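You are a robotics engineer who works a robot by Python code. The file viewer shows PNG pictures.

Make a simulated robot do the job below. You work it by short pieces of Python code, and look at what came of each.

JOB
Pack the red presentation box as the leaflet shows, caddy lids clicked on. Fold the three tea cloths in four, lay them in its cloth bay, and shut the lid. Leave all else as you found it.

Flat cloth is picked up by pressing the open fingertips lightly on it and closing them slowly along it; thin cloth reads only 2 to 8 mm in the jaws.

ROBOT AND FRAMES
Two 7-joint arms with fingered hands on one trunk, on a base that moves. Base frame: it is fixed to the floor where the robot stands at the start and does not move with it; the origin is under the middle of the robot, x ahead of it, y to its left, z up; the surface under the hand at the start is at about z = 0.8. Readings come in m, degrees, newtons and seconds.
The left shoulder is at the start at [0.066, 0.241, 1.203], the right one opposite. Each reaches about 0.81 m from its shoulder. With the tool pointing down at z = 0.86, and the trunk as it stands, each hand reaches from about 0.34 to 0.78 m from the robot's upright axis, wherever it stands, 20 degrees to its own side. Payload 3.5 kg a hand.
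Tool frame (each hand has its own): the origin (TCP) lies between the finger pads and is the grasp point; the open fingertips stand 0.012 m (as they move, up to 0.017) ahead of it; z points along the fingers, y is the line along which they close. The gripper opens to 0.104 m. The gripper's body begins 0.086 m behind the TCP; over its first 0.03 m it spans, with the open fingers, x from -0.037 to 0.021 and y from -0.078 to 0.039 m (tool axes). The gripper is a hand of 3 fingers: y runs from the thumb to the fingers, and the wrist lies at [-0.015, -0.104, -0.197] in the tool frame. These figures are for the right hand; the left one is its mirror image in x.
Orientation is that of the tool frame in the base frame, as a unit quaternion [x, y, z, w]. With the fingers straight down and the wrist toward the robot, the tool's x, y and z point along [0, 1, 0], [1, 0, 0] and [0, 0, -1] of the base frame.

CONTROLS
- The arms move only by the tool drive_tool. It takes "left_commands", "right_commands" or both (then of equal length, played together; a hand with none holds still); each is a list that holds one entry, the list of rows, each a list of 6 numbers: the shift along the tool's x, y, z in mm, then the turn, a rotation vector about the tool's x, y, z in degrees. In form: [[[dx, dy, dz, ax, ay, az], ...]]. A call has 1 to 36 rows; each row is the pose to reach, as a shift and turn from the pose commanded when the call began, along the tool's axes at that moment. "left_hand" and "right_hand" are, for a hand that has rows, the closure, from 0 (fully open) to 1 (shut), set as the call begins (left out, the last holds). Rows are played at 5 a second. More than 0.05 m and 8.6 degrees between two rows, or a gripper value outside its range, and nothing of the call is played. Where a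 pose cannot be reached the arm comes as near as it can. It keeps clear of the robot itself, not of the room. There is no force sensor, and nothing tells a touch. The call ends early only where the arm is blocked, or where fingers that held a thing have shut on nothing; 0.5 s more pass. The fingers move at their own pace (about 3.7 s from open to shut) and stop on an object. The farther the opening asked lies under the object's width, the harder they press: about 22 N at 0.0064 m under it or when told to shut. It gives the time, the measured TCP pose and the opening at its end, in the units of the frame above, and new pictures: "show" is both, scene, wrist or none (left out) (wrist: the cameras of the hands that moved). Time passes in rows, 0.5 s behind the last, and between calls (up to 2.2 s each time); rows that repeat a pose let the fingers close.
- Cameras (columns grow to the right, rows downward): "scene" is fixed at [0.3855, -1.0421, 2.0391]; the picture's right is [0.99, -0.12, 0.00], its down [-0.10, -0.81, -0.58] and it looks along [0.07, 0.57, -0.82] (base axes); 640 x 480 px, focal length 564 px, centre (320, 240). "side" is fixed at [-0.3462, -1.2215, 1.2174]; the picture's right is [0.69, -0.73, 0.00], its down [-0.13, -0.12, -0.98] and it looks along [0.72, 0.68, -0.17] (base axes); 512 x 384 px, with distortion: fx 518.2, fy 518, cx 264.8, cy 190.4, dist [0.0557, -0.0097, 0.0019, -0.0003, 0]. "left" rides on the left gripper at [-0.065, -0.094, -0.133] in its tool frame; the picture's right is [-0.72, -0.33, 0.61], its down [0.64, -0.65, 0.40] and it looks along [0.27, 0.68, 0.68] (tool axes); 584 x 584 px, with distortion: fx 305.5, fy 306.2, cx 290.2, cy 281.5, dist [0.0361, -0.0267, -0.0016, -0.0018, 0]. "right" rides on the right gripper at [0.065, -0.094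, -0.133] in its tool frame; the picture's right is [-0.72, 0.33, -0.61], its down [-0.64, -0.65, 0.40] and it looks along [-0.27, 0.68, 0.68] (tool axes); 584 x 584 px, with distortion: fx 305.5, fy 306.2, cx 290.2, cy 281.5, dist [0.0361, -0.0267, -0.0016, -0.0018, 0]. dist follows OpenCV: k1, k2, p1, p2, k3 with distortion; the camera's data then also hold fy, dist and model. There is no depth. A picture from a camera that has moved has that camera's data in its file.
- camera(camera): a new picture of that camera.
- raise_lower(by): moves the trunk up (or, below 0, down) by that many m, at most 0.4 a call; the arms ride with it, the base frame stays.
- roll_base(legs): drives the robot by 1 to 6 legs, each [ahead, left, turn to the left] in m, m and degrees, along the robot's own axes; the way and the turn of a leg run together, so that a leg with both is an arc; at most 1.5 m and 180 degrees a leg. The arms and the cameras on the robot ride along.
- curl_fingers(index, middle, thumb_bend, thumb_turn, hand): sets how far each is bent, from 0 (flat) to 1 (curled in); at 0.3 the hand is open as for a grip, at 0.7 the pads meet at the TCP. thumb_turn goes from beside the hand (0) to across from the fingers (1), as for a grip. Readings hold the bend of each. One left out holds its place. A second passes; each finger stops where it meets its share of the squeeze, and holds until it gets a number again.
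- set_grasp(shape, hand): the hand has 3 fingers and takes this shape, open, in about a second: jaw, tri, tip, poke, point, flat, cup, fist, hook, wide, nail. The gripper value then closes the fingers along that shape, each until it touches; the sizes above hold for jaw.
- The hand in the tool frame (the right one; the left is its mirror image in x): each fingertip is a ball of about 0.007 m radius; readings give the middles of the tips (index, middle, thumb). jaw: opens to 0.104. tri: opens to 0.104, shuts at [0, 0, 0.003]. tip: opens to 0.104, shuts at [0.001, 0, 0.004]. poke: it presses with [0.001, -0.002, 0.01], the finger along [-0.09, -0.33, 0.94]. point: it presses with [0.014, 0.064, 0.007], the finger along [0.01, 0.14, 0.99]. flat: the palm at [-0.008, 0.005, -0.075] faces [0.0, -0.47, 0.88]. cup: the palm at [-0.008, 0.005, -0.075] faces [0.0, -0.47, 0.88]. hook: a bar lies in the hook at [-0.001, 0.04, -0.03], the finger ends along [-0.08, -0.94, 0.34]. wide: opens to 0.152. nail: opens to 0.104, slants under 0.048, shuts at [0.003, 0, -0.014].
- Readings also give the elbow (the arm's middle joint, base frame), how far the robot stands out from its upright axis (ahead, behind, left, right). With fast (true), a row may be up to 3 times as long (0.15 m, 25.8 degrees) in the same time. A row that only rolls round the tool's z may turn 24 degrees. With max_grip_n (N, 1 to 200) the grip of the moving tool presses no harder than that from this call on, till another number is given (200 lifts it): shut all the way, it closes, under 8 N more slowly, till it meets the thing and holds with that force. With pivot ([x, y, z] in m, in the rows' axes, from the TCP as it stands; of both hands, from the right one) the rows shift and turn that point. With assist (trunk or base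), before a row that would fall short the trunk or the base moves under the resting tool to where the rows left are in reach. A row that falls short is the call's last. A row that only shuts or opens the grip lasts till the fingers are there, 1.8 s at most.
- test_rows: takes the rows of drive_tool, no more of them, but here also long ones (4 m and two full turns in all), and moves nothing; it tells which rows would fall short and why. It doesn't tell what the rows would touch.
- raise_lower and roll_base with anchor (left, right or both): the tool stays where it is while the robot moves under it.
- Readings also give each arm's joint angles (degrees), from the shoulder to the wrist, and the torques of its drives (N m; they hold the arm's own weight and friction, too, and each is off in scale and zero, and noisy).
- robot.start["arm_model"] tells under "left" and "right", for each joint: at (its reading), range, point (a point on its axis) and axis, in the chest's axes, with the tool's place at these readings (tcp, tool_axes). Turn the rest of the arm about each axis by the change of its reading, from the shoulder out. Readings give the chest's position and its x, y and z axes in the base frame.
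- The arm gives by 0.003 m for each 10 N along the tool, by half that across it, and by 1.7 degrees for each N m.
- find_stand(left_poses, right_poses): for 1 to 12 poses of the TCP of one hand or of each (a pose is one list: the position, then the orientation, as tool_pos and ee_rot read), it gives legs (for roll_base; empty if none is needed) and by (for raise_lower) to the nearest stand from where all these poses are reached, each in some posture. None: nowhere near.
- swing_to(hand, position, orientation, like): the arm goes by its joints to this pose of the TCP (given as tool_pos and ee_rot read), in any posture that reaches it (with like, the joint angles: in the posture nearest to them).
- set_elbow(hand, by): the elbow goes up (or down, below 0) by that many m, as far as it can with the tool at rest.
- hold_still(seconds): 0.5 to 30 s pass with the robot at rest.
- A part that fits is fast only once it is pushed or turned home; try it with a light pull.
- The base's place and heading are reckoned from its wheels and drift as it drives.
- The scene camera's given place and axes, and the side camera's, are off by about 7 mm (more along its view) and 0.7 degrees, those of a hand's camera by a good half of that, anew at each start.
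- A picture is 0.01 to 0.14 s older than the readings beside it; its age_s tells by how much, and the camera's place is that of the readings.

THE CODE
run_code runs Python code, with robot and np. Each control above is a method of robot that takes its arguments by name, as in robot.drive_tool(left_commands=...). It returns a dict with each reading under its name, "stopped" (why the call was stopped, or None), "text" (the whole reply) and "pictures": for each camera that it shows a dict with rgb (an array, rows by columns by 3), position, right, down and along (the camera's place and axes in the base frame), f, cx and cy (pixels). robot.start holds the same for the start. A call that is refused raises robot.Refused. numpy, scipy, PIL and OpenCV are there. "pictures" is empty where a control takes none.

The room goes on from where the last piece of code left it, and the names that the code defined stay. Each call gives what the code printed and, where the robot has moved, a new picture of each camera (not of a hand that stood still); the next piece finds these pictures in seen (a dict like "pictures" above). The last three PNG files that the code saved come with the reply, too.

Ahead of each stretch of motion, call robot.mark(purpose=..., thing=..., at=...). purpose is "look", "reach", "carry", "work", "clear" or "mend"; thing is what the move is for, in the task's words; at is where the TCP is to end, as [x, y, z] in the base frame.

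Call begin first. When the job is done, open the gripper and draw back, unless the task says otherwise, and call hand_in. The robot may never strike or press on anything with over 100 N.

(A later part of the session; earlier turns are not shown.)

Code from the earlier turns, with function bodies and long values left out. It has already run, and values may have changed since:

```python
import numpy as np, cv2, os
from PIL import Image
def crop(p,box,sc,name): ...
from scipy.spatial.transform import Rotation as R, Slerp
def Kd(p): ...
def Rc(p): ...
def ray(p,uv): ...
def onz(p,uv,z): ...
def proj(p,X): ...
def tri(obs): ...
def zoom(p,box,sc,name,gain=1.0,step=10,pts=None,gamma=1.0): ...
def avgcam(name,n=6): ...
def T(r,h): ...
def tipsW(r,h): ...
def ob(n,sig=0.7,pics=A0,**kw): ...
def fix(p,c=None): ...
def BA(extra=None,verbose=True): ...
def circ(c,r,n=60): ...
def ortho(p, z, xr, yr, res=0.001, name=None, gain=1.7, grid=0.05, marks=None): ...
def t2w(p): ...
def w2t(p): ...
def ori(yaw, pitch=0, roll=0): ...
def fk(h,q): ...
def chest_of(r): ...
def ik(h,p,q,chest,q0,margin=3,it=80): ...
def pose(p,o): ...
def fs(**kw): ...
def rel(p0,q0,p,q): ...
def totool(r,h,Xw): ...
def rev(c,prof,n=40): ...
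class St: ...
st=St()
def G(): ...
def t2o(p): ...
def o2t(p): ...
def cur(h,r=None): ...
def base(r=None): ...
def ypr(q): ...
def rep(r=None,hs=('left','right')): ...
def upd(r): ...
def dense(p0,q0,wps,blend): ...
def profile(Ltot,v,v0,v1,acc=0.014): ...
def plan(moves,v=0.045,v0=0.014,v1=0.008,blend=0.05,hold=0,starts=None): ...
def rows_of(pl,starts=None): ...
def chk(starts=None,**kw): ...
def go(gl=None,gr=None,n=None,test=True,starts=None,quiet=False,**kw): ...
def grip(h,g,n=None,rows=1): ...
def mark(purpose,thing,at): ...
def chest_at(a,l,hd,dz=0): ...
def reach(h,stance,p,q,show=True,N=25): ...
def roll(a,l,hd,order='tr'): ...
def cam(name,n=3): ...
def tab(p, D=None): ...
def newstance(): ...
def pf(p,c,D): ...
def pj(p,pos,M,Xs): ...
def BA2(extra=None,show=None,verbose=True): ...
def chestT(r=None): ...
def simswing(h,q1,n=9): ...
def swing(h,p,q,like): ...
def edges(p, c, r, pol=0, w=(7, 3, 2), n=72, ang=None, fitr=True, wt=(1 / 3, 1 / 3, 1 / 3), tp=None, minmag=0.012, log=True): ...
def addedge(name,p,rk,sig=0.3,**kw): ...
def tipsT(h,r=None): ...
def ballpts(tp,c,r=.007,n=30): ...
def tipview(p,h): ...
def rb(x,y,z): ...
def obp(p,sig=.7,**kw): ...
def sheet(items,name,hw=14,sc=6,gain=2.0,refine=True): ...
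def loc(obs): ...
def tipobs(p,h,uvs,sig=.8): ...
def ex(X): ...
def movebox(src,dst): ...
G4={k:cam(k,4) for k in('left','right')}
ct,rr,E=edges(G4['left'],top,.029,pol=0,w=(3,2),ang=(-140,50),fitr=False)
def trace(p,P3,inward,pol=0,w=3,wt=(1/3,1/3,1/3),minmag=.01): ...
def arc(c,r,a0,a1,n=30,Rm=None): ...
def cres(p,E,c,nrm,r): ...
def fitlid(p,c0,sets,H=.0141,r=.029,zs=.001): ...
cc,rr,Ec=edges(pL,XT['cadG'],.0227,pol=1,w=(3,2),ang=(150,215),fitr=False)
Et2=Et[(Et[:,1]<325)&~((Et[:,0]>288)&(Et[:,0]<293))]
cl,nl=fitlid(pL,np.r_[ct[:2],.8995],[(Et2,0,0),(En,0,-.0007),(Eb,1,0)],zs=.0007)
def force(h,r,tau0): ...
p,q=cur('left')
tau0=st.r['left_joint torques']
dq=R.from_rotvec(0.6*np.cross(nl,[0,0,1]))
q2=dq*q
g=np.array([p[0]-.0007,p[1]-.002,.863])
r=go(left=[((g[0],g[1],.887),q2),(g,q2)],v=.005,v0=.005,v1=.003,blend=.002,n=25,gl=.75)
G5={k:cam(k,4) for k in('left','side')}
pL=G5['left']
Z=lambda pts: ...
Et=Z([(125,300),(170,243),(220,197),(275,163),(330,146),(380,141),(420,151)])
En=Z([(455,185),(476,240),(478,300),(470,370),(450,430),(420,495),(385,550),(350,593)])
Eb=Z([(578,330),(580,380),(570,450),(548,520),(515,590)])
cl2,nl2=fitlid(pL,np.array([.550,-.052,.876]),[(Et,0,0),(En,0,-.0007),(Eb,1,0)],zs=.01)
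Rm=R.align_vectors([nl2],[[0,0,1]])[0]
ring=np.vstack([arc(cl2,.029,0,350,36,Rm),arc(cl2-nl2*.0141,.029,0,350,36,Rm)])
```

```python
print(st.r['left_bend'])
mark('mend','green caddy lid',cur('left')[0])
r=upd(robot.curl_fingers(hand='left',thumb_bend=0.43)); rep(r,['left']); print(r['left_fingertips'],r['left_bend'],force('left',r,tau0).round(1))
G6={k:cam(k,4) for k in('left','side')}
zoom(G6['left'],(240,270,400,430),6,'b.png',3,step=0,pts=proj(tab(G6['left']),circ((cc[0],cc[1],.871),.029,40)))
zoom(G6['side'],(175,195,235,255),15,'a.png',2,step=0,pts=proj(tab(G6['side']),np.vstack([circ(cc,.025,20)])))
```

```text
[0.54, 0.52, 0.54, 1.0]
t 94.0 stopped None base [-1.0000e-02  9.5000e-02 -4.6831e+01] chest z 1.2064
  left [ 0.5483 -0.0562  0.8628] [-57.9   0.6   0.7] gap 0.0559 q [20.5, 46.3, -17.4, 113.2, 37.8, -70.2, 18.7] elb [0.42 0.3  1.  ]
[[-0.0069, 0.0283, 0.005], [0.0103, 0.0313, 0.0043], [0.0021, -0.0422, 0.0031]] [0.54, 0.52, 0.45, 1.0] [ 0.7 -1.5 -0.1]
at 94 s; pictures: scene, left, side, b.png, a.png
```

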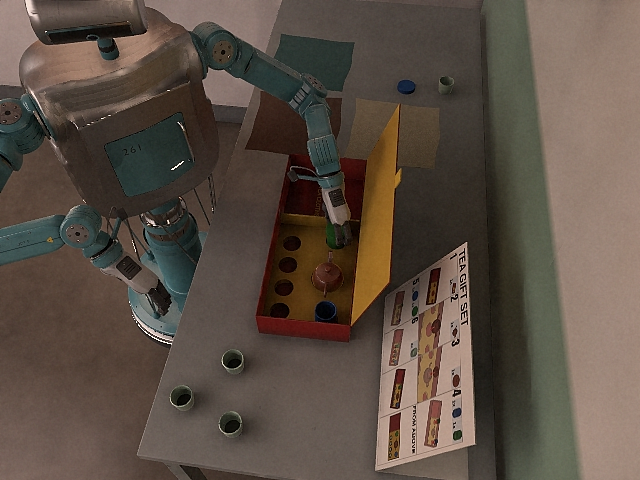

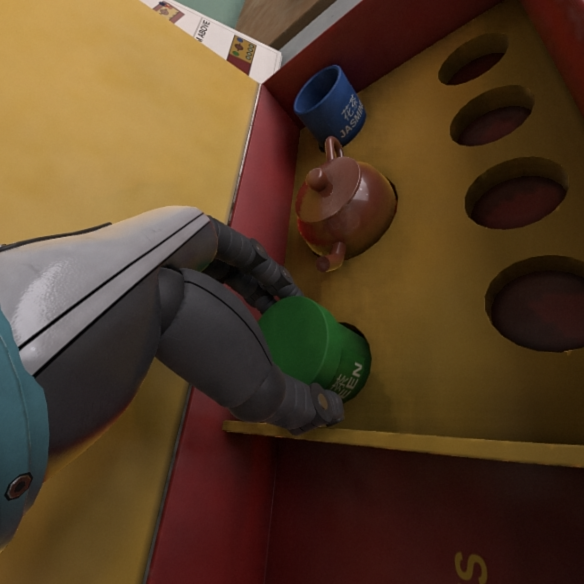

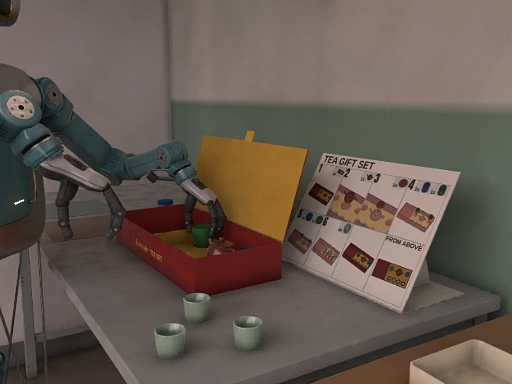

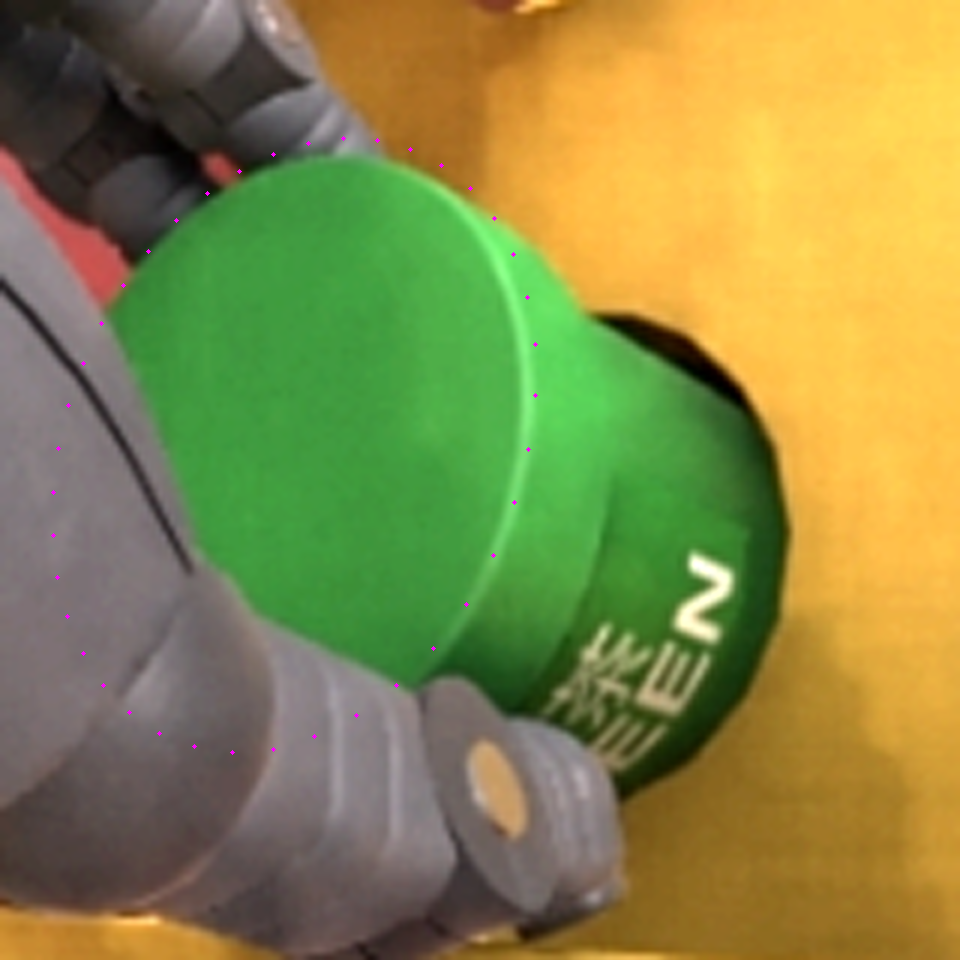

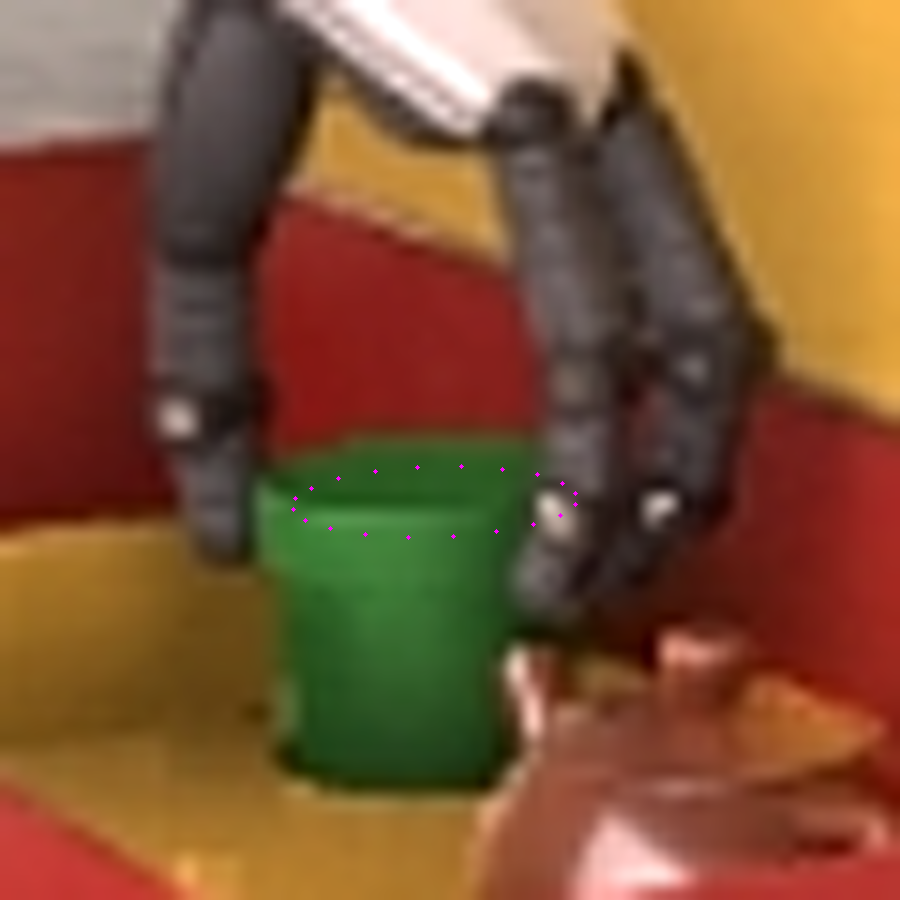

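```python
pL=G6['left']; c0=np.array([.5505,-.0505,.8715])
def lidpose(p,c0,far,near,zs=.01):
    c=c0.copy()
    for w in (4,2):
        Et=trace(p,arc(c,.029,*far),c,0,w); En=trace(p,arc(c,.0285,*near),c,1,w)
        c,n=fitlid(p,c,[(Et,0,0),(En,0,-.0007)],zs=zs)
    return c,np.vstack([Et,En])
cG,E=lidpose(pL,c0,(-120,-20),(140,235))
p,q=cur('left'); o=ori(-58)
mark('work','green caddy lid',(cG[0],cG[1],.87))
grip('left',.39)
up=np.array([cc[0],cc[1]+.0005,.892])-o.apply([.001,0,0])
go(left=[(np.r_[p[:2],.885],o),(up,o)],v=.015,v0=.008,blend=.005)
r=grip('left',1.0,n=25); 
G7={k:cam(k,4) for k in('left','side')}
cG2,E=lidpose(G7['left'],cG,(-150,-75),(110,215))
zoom(G7['left'],(240,270,400,430),6,'b.png',3,step=0,pts=E)
zoom(G7['side'],(175,195,235,255),15,'a.png',2,step=0,pts=proj(tab(G7['side']),np.vstack([circ(cc,.025,20)])))
```

```text
top [ 0.5526 -0.0508  0.8691] tilt deg [-0.34  1.46] bottom [ 0.5527 -0.0512  0.855 ] rms 3.03
top [ 0.5524 -0.0507  0.8694] tilt deg [-0.66  1.05] bottom [ 0.5526 -0.0509  0.8553] rms 1.47
t 94.6 stopped None base [-1.0000e-02  9.5000e-02 -4.6831e+01] chest z 1.2064
  left [ 0.5483 -0.0561  0.8628] [-57.9   0.6   0.7] gap 0.0632 q [20.4, 46.3, -17.4, 113.2, 37.8, -70.2, 18.7] elb [0.42 0.3  1.  ]
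  tips [[-0.0063, 0.0409, 0.0042], [0.0106, 0.0381, 0.0041], [-0.0001, -0.0395, 0.0027]] [0.44, 0.46, 0.47, 1.0]
t 95.6 stopped None base [-1.0000e-02  9.5000e-02 -4.6831e+01] chest z 1.2064
  left [ 0.5491 -0.0518  0.892 ] [-58.4  -0.   -0.3] gap 0.063 q [22.8, 48.3, -15.5, 115.3, 42.6, -74.3, 18.9] elb [0.43 0.3  1.01]
t 98.5 stopped None base [-1.0000e-02  9.5000e-02 -4.6831e+01] chest z 1.2064
  left [ 0.5493 -0.0519  0.8928] [-58.2  -0.   -0.3] gap 0.0 q [22.9, 48.4, -15.5, 115.4, 42.7, -74.4, 19.0] elb [0.43 0.3  1.01]
  tips [[-0.0062, 0.0039, 0.0031], [0.011, 0.002, 0.004], [-0.0002, -0.0062, 0.0029]] [0.7, 0.71, 0.7, 1.0]
top [ 0.5524 -0.0519  0.868 ] tilt deg [2.25 1.89] bottom [ 0.5518 -0.0524  0.8539] rms 1.99
top [ 0.553  -0.0524  0.8667] tilt deg [2.57 2.69] bottom [ 0.5524 -0.0531  0.8526] rms 1.29
at 99 s; pictures: scene, left, side, b.png, a.png
```

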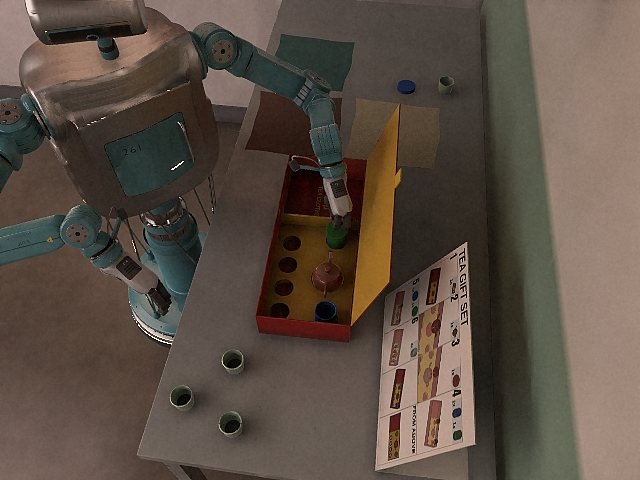

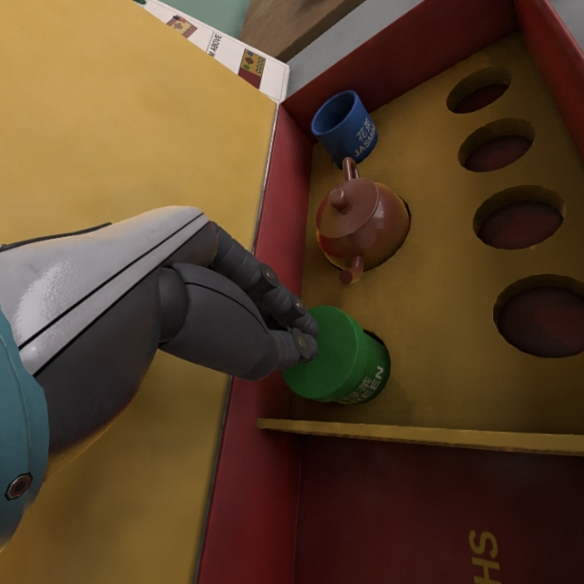

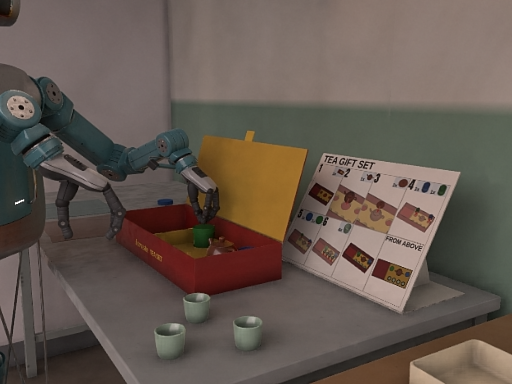

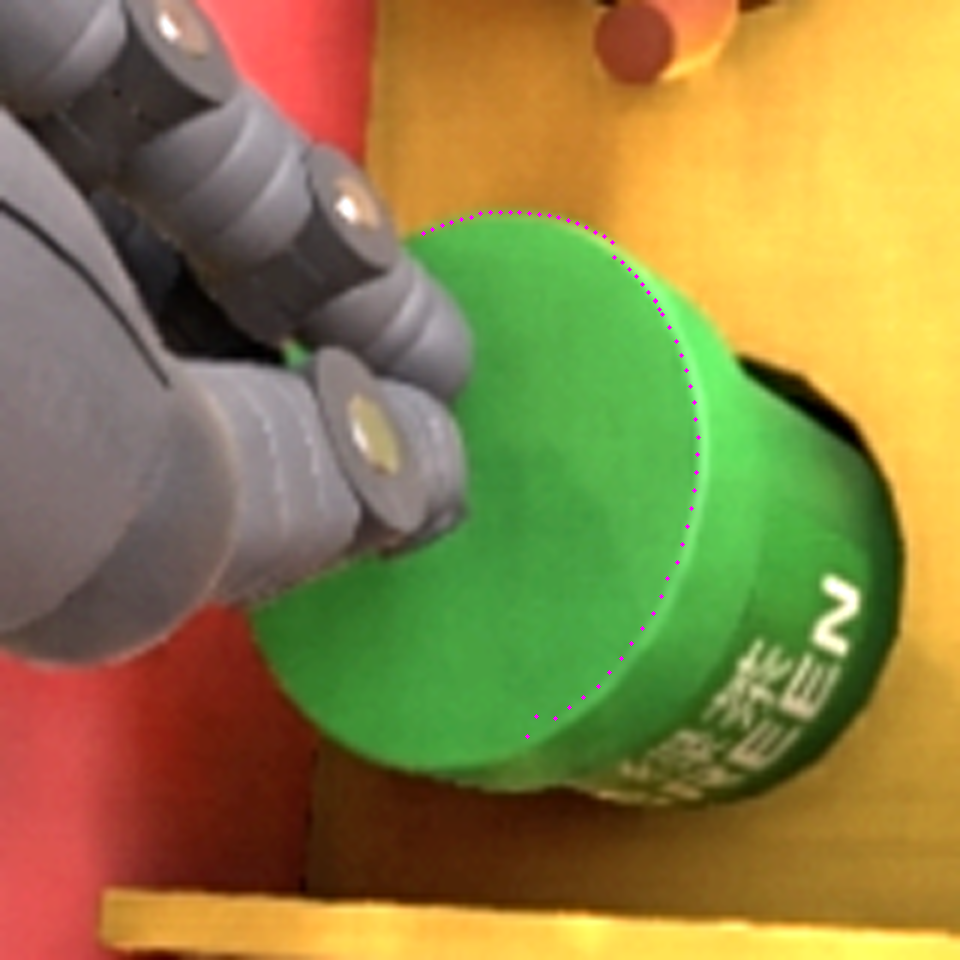

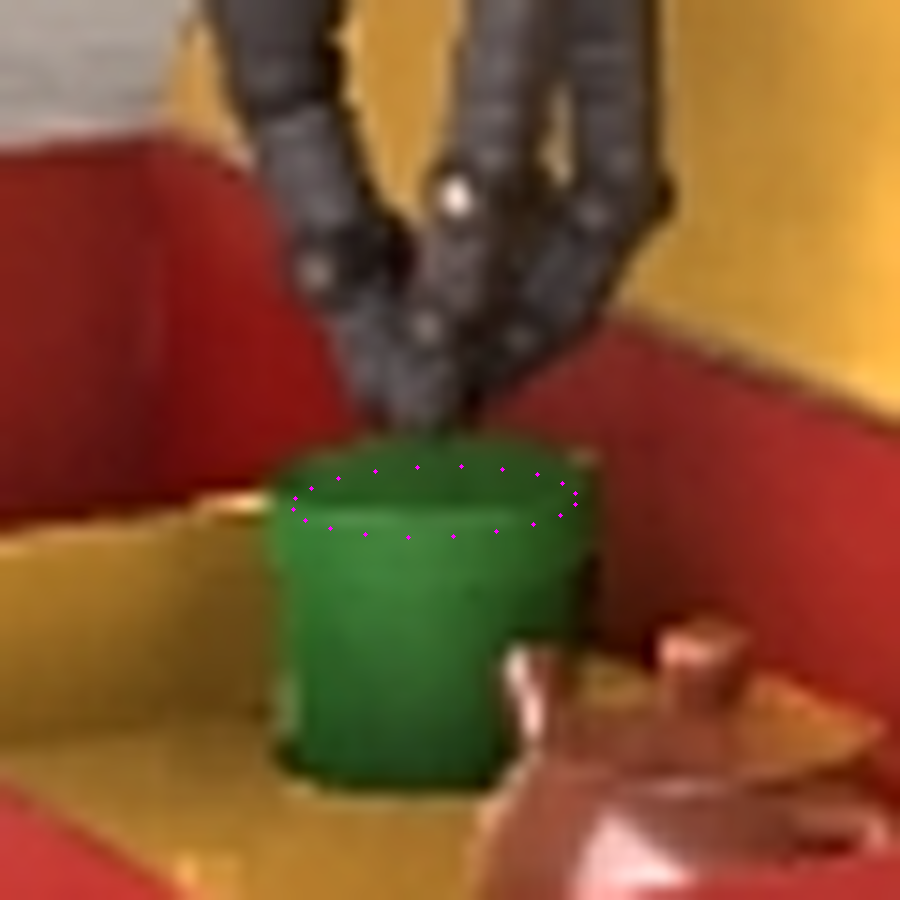

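```python
p,q=cur('left'); tau0=st.r['left_joint torques']; o=ori(-58)
g=np.array([p[0]+.0008,p[1]+.0003,.8675])
mark('work','green caddy lid',g)
r=go(left=[(g,o)],v=.004,v0=.005,v1=.002,hold=1); cmdL=(g,o)
print('F',force('left',r,tau0).round(1),r['left_fingertips'],tipsT('left').round(4))
G8={k:cam(k,4) for k in('left','side')}
zoom(G8['left'],(240,270,400,430),6,'b.png',3,step=0)
zoom(G8['side'],(175,195,235,255),15,'a.png',2,step=0,pts=proj(tab(G7['side']),np.vstack([circ(cc,.025,20)])))
```

```text
t 100.4 stopped None base [-1.0000e-02  9.5000e-02 -4.6831e+01] chest z 1.2067
  left [ 0.5507 -0.052   0.8817] [-58.1   0.9  -0. ] gap 0.0 q [21.3, 47.8, -15.7, 114.2, 41.0, -71.5, 18.4] elb [0.42 0.3  1.01]
F [-4.7  5.4 28.9] [[-0.0072, 0.0022, 0.0032], [0.0103, -0.0002, 0.0013], [0.0009, -0.0043, 0.0021]] [[ 0.5458 -0.0578  0.8785]
 [ 0.5594 -0.0464  0.8804]
 [ 0.5492 -0.0479  0.8795]]
at 100 s; pictures: scene, left, side, b.png, a.png
```

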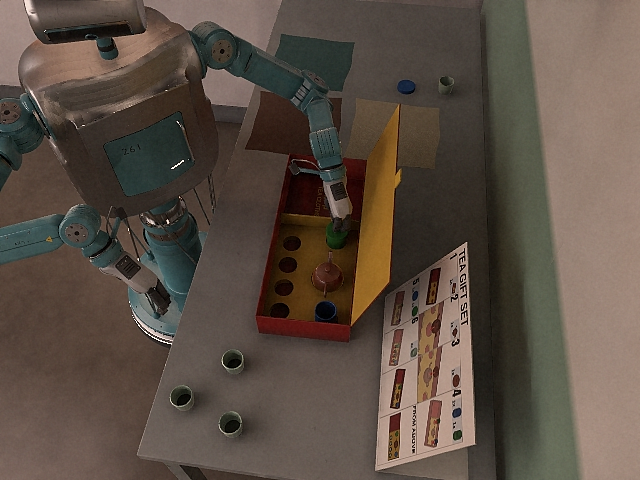

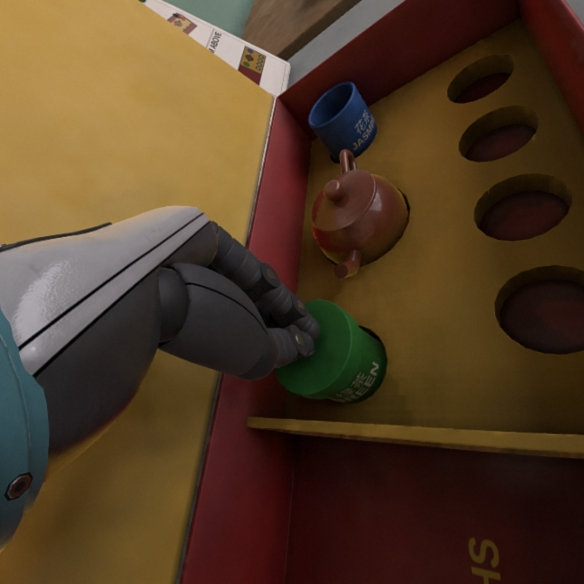

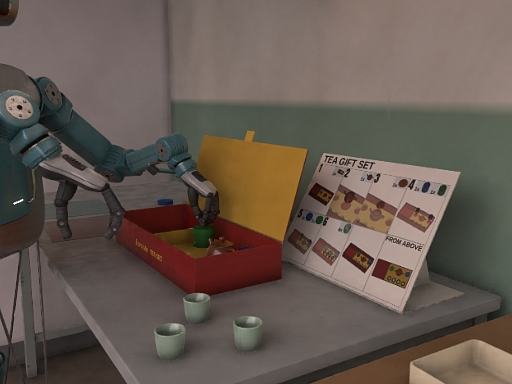

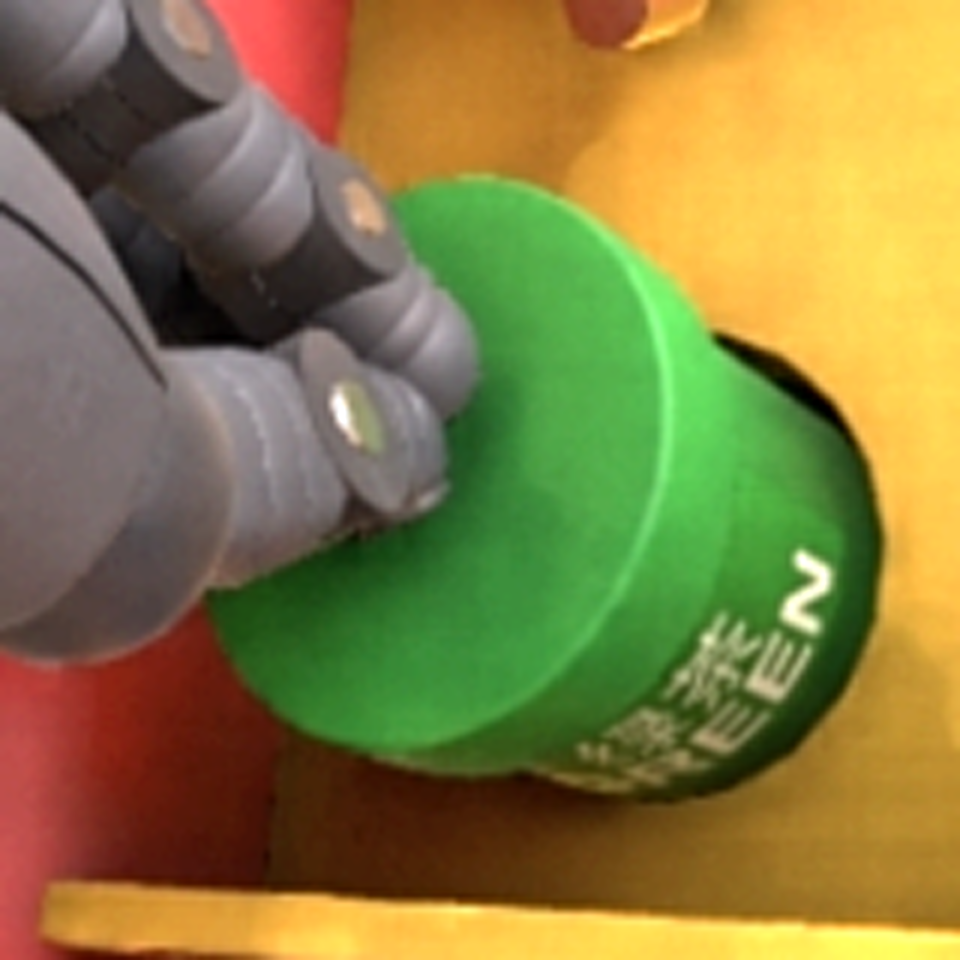

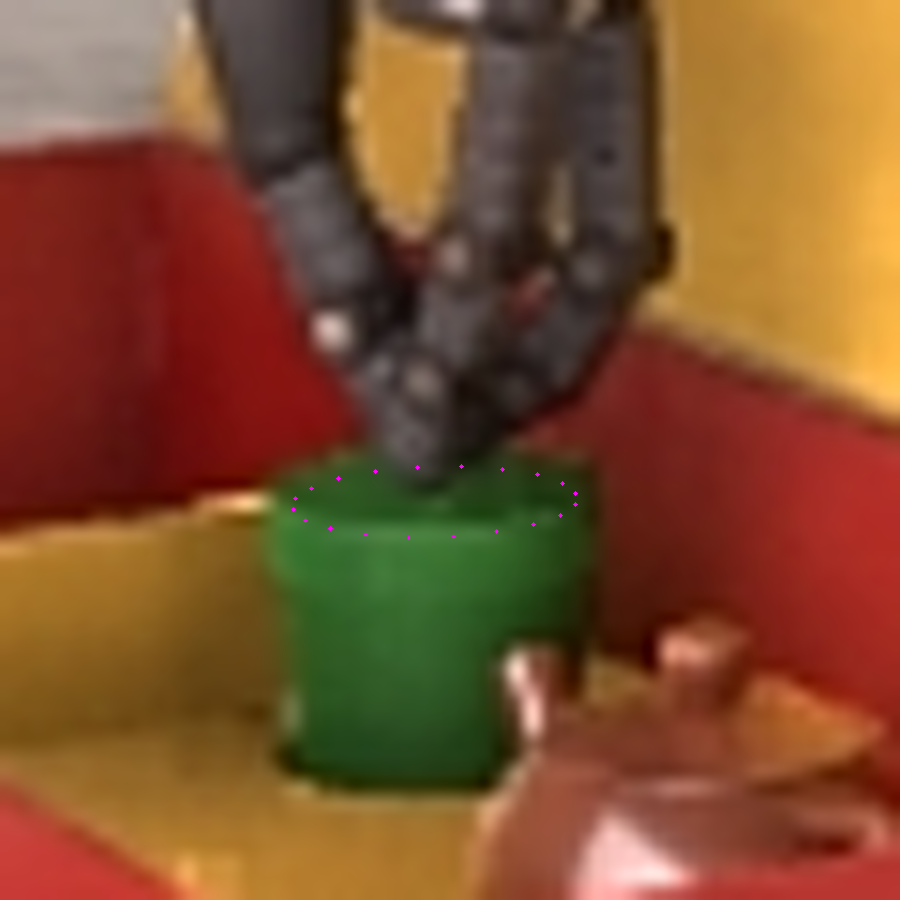

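```python
o=ori(-58); k=np.array([.5508,-.0513])
g=np.r_[k,.868]-o.apply([.002,-.0015,0])
mark('work','green caddy lid',g)
go(left=[(np.r_[cmdL[0][:2],.891],o)],starts={'left':cmdL},v=.012,v0=.012,v1=.008)
grip('left',.35)
G9={k_:cam(k_,4) for k_ in('left','side')}
bx=(185,215,220,245)
Image.fromarray(np.hstack([zoom(x['side'],bx,12,None,2,step=0,pts=proj(tab(G7['side']),np.vstack([circ(cc,.025,20)]))) for x in (G7,G8,G9)])).save('a.png')
Image.fromarray(np.hstack([zoom(x['left'],(270,290,400,420),4,None,3,step=10) for x in (G7,G9)])).save('b.png')
```

```text
t 101.4 stopped None base [-1.0000e-02  9.5000e-02 -4.6831e+01] chest z 1.2063
  left [ 0.55   -0.0512  0.8904] [-58.1   0.    0.2] gap 0.0 q [22.7, 48.3, -15.7, 115.4, 41.9, -74.2, 19.1] elb [0.43 0.3  1.01]
t 102.8 stopped None base [-1.0000e-02  9.5000e-02 -4.6831e+01] chest z 1.2064
  left [ 0.55   -0.0513  0.8906] [-58.1   0.    0.2] gap 0.0697 q [22.7, 48.3, -15.7, 115.4, 41.9, -74.2, 19.1] elb [0.43 0.3  1.01]
  tips [[-0.0057, 0.0411, 0.004], [0.0108, 0.0402, 0.0041], [0.0009, -0.0413, 0.0029]] [0.44, 0.44, 0.43, 0.99]
at 103 s; pictures: scene, left, side, a.png, b.png
```

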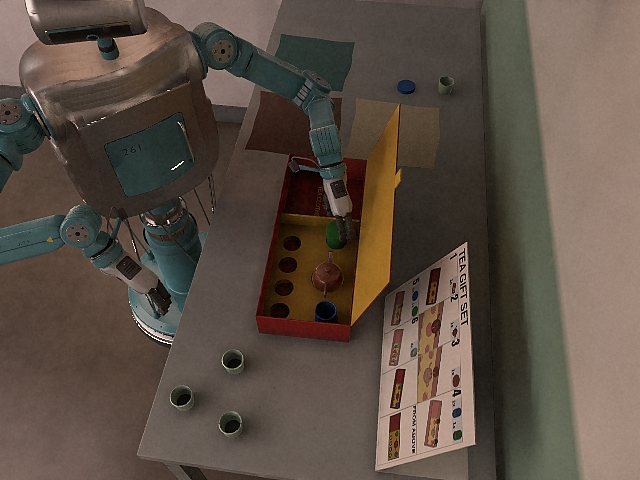

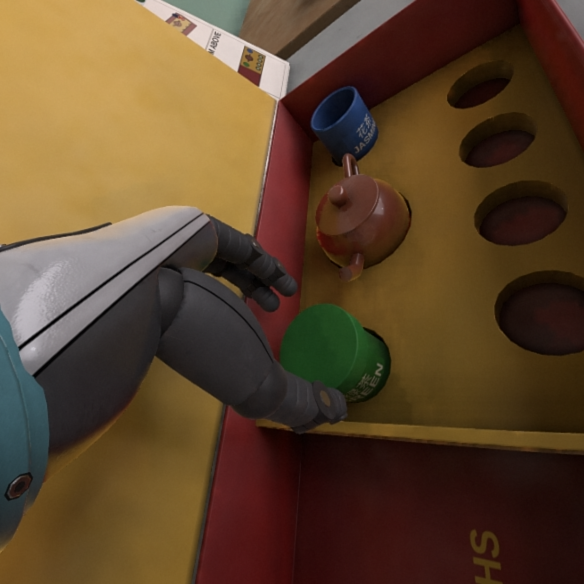

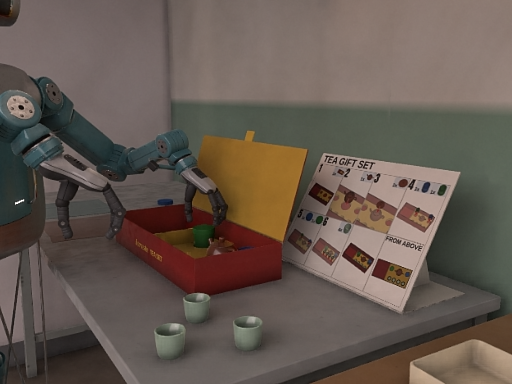

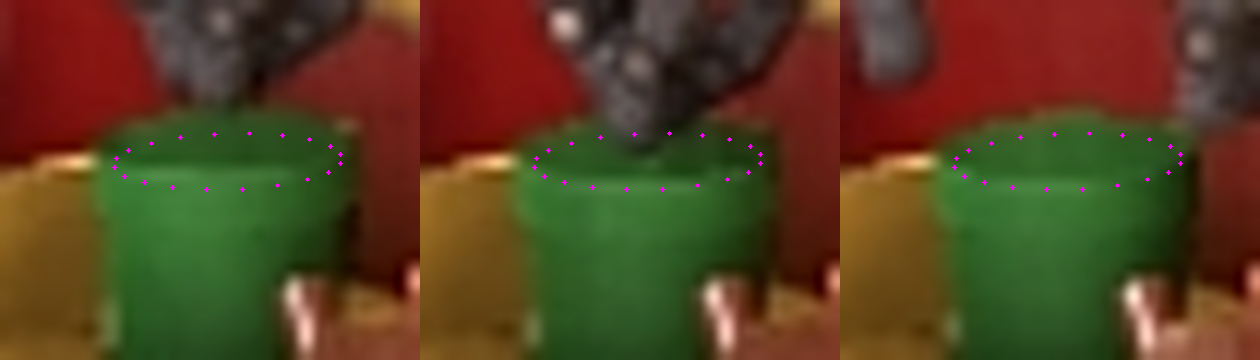

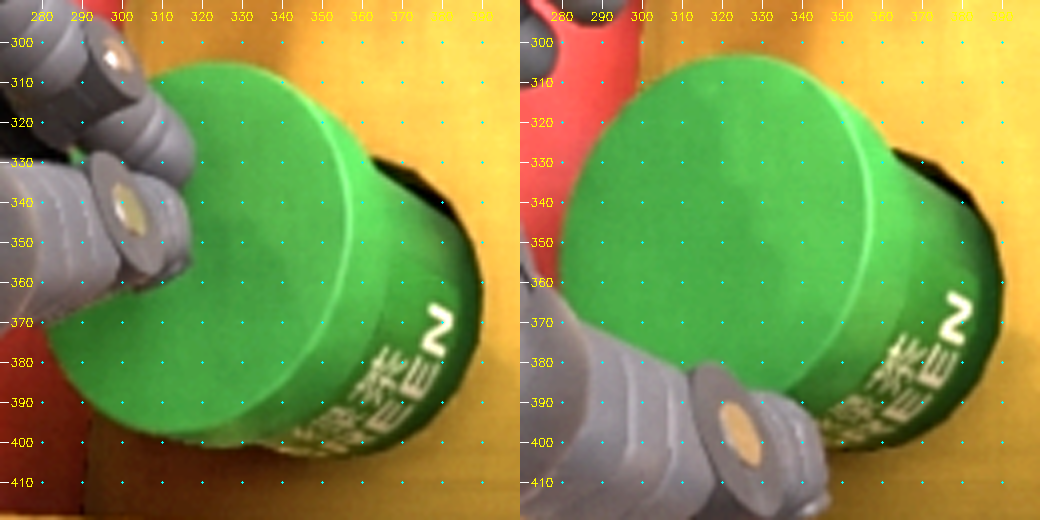

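```python
mark('work','green caddy lid',g)
go(left=[(g+[0,0,.015],o),(g,o)],v=.012,v0=.008,v1=.005,blend=.003)
grip('left',.6,n=9)
H1={k_:cam(k_,3) for k_ in('left','side')}
p,q=cur('left'); go(left=[(p+[0,0,.006],q)],v=.003,v0=.003,v1=.003)
H2={k_:cam(k_,3) for k_ in('left','side')}
Image.fromarray(np.hstack([zoom(x['left'],(260,280,400,420),4,None,3,step=10) for x in (H1,H2)])).save('b.png')
Image.fromarray(np.hstack([zoom(x['side'],(185,212,220,252),12,None,2,step=0) for x in (H1,H2)])).save('a.png')
```

```text
t 103.8 stopped None base [-1.0000e-02  9.5000e-02 -4.6831e+01] chest z 1.2064
  left [ 0.5505 -0.0534  0.8682] [-58.1   0.    0.2] gap 0.0701 q [21.1, 47.1, -16.9, 113.0, 39.9, -71.0, 18.2] elb [0.42 0.3  1.  ]
t 105.1 stopped None base [-1.0000e-02  9.5000e-02 -4.6831e+01] chest z 1.2064
  left [ 0.5505 -0.0535  0.868 ] [-58.1   0.    0.1] gap 0.0508 q [21.1, 47.0, -16.9, 113.0, 39.8, -70.9, 18.2] elb [0.42 0.3  1.  ]
  tips [[-0.006, 0.0311, 0.0042], [0.0115, 0.0302, 0.0037], [0.0, -0.0357, 0.0033]] [0.51, 0.51, 0.49, 1.0]
t 106.2 stopped None base [-1.0000e-02  9.5000e-02 -4.6831e+01] chest z 1.2064
  left [ 0.5506 -0.0534  0.8739] [-58.1   0.    0.1] gap 0.0504 q [21.6, 47.3, -16.7, 113.6, 40.4, -71.9, 18.4] elb [0.42 0.3  1.01]
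at 106 s; pictures: scene, left, side, b.png, a.png
```

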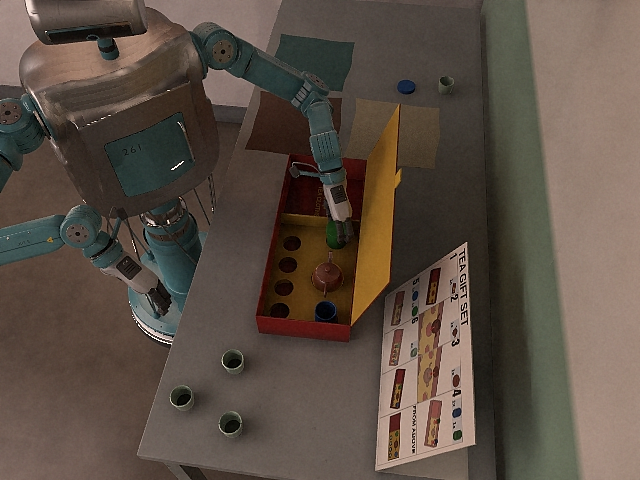

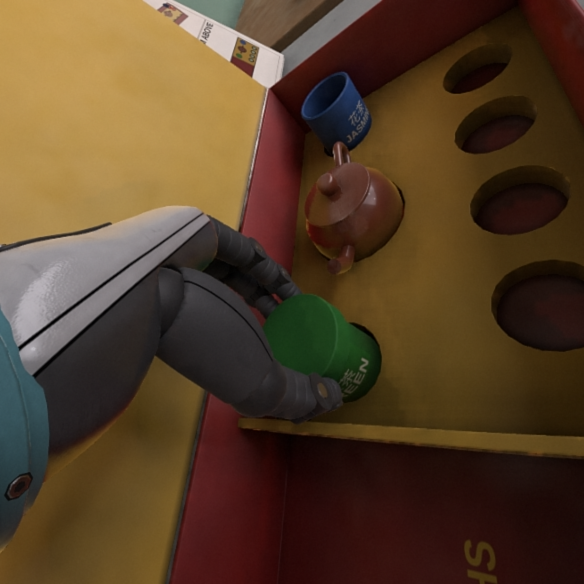

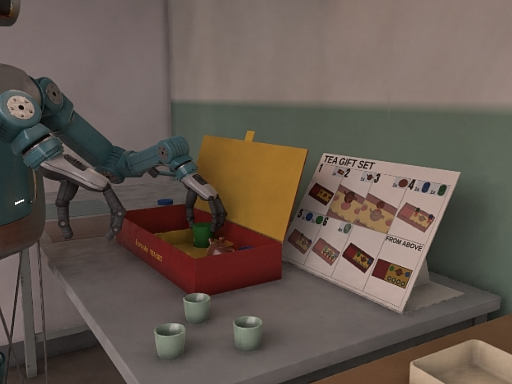

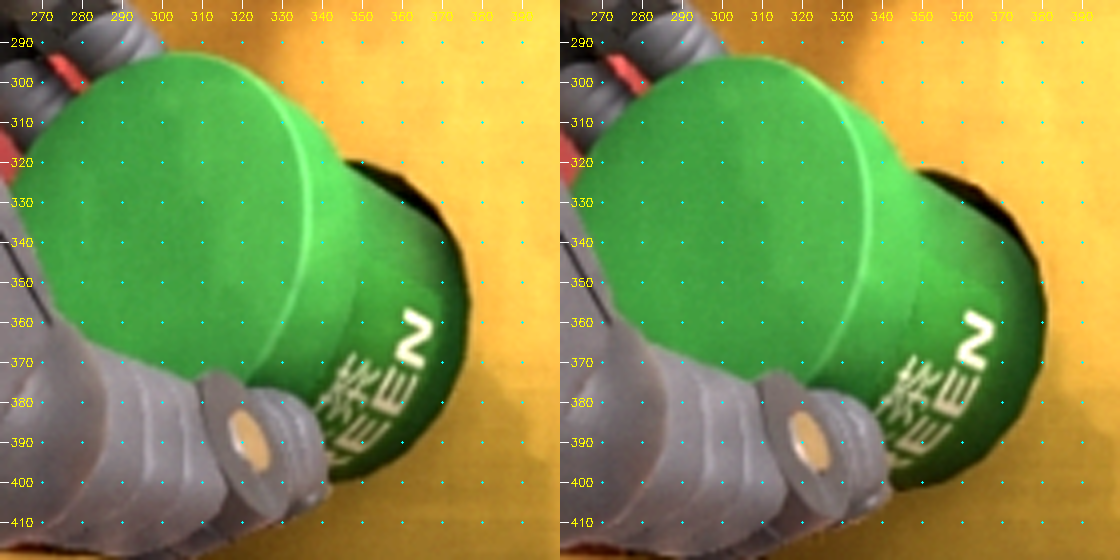

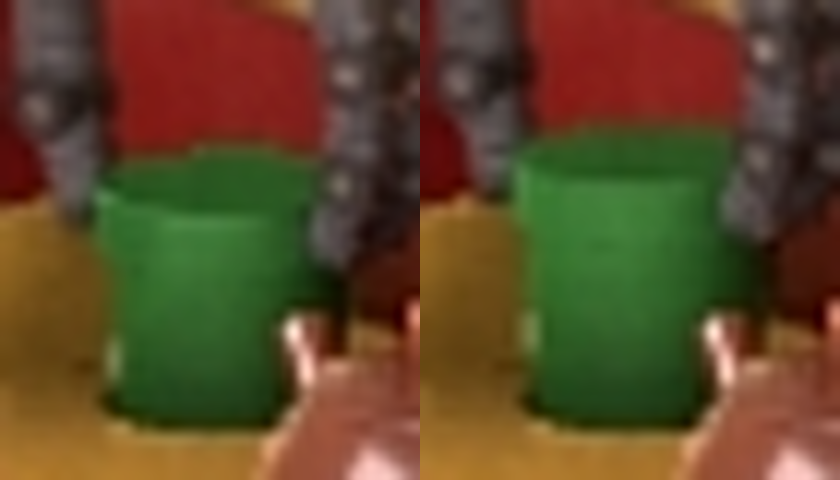

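```python
p,q=cur('left'); mark('work','green caddy lid',p-[0,0,.006])
go(left=[(p-[0,0,.0062],q)],v=.003,v0=.003,v1=.003)
mark('clear','green caddy lid',p+[0,0,.08]); grip('left',.37)
# hand model from earlier pictures (no motion)
Zs=lambda x,y:(175+x/15-.5,195+y/15-.5)
rG4=G4['left']['r']
def tl(X,r=rG4,h='left'):
    p,q=cur(h,r); return q.inv().apply(X-p)
tS=tab(G4['side']);tL=tab(G4['left'])
print('tIP',tl(tri([(tS,Zs(195,232)),(tL,(319,389.5))])[0]).round(4),'iDIP',tl(tri([(tS,Zs(560,330)),(tL,(285,273))])[0]).round(4))
pT,qT=cur('left',rG4)
def onplane(tp,uv,x):
    v=qT.inv().apply(ray(tp,uv));o_=qT.inv().apply(tp['position']-pT); return o_+v*(x-o_[0])/v[0]
for n,xy,x in [('iPIP',(570,190),-.014),('mPIP',(693,183),.005),('mDIP',(655,330),.004),('mPIPout',(778,160),.012),('mDIPout',(715,350),.011),('thumb out0',(155,0),0),('thumb out50',(155,50),0),('thumb out150',(165,150),0),('thumb outIP',(172,230),0),('thumb out',(205,310),0),('thumb tip',(240,385),0),('thumb in',(282,30),0)]:
    print(n,onplane(tS,Zs(*xy),x).round(4))
zoom(G4['side'],(170,165,235,235),12,'a.png',2,step=0,pts=proj(tS,pT+qT.apply([[0,y,z] for y in np.arange(-.06,.061,.02) for z in np.arange(-.08,.011,.02)])))
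```

```text
t 107.1 stopped None base [-1.0000e-02  9.5000e-02 -4.6831e+01] chest z 1.2064
  left [ 0.5508 -0.0535  0.8679] [-58.1   0.    0.2] gap 0.0504 q [21.1, 47.1, -16.9, 113.0, 39.9, -70.9, 18.2] elb [0.42 0.3  1.  ]
t 108.3 stopped None base [-1.0000e-02  9.5000e-02 -4.6831e+01] chest z 1.2064
  left [ 0.5508 -0.0535  0.8683] [-58.1   0.    0.2] gap 0.0678 q [21.2, 47.1, -16.9, 113.0, 39.9, -71.0, 18.2] elb [0.42 0.3  1.  ]
  tips [[-0.0064, 0.0398, 0.0036], [0.0108, 0.0405, 0.0042], [-0.0001, -0.0418, 0.0035]] [0.45, 0.45, 0.44, 0.99]
tIP [-0.0083 -0.0432 -0.0187] iDIP [-0.0145  0.0361 -0.0107]
iPIP [-0.014   0.0381 -0.0355]
mPIP [ 0.005   0.0512 -0.0344]
mDIP [ 0.004   0.0439 -0.0077]
mPIPout [ 0.012   0.0641 -0.0385]
mDIPout [ 0.011   0.0518 -0.0036]
thumb out0 [ 0.     -0.0566 -0.0578]
thumb out50 [ 0.     -0.0568 -0.0488]
thumb out150 [ 0.     -0.0551 -0.0307]
thumb outIP [ 0.     -0.0539 -0.0162]
thumb out [ 0.     -0.0472 -0.0023]
thumb tip [ 0.     -0.04    0.0106]
thumb in [ 0.     -0.0298 -0.0549]
at 108 s; pictures: scene, left, side, a.png
```

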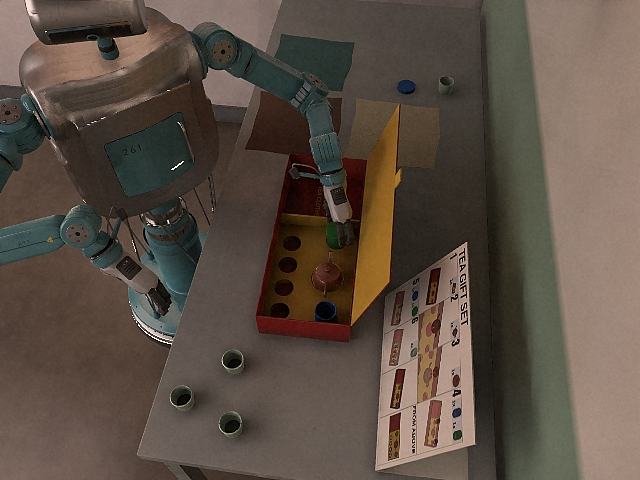

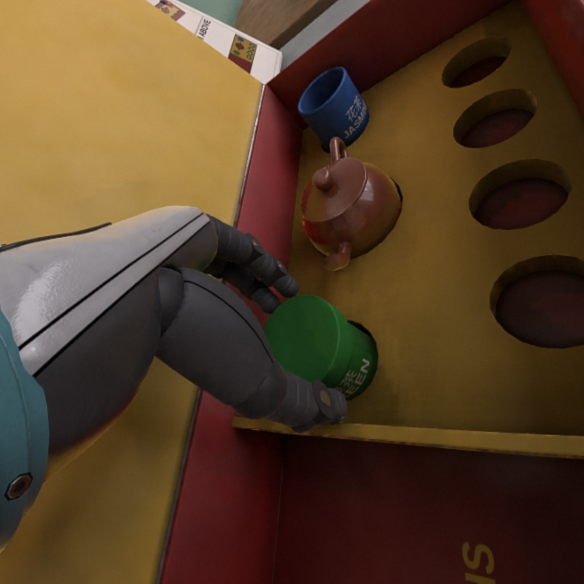

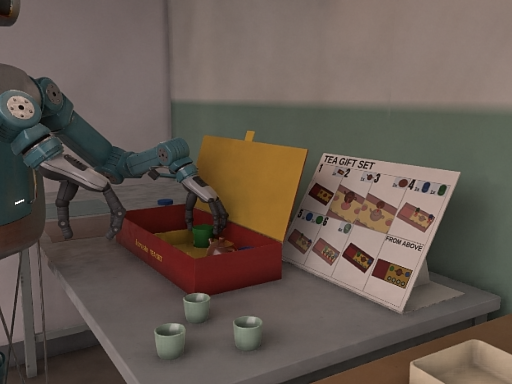

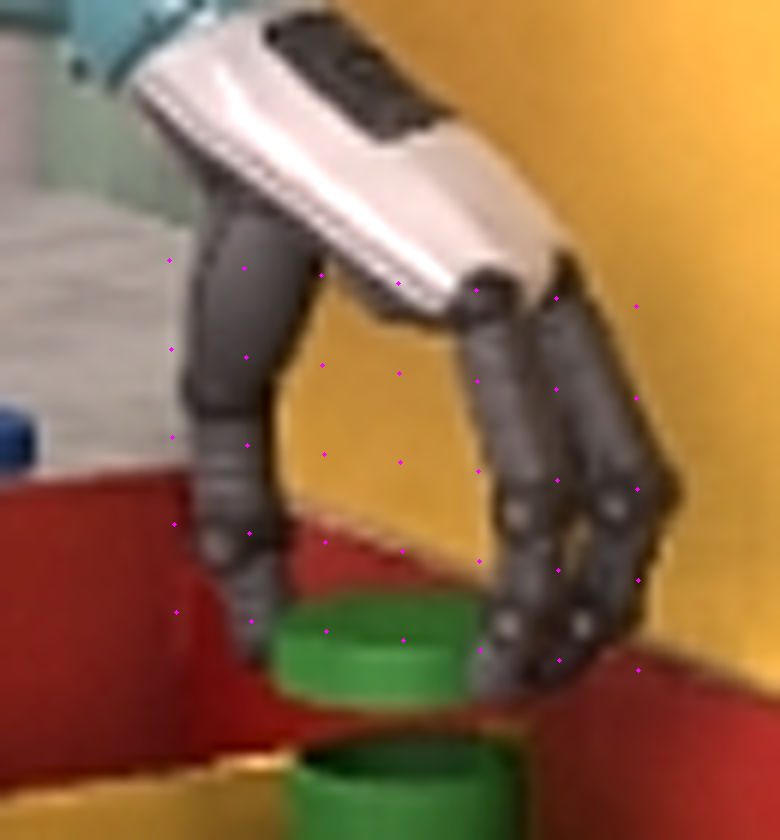

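```python
p,q=cur('left'); mark('clear','green caddy lid',(.53,.03,.96))
go(left=[(p+[-.002,0,.07],q),((.53,.03,.96),ori(-50))],blend=.03)
mark('reach','cup',(.8245,.616,.84))
r=roll(-.012,.565,base()[2]); newstance()
I1={k:cam(k,3) for k in('left','right')}
o_=sheet([(I1['left'],n) for n in('FL','BL','BLb','LL','br1','br2','be0','be2','be3','te1')]+[(I1['right'],n) for n in('FL','BL','LL','LR','TL','br2','be3')],'a.png')
```

```text
t 110.2 stopped None base [-1.0000e-02  9.5000e-02 -4.6831e+01] chest z 1.2064
  left [0.5292 0.0295 0.9595] [-49.6  -0.1  -0.2] gap 0.0674 q [5.1, 60.0, 7.3, 133.5, 50.3, -81.7, 31.5] elb [0.42 0.37 1.06]
[[-0.344, 0.32, 0.0]]
t 113.3 stopped None base [-9.0000e-03  5.7200e-01 -4.6631e+01] chest z 1.2064
  left [0.5293 0.5066 0.9596] [-49.5  -0.1  -0.2] gap 0.0674 q [5.1, 60.1, 7.3, 133.4, 50.4, -81.7, 31.4] elb [0.42 0.85 1.06]
  right [0.1867 0.107  0.981 ] [-26.3  -0.1   0. ] gap 0.0561 q [80.7, 55.5, -76.1, 125.8, 54.3, -71.3, 51.7] elb [-0.18  0.06  1.16]
at 113 s; pictures: scene, right, left, side, a.png
```

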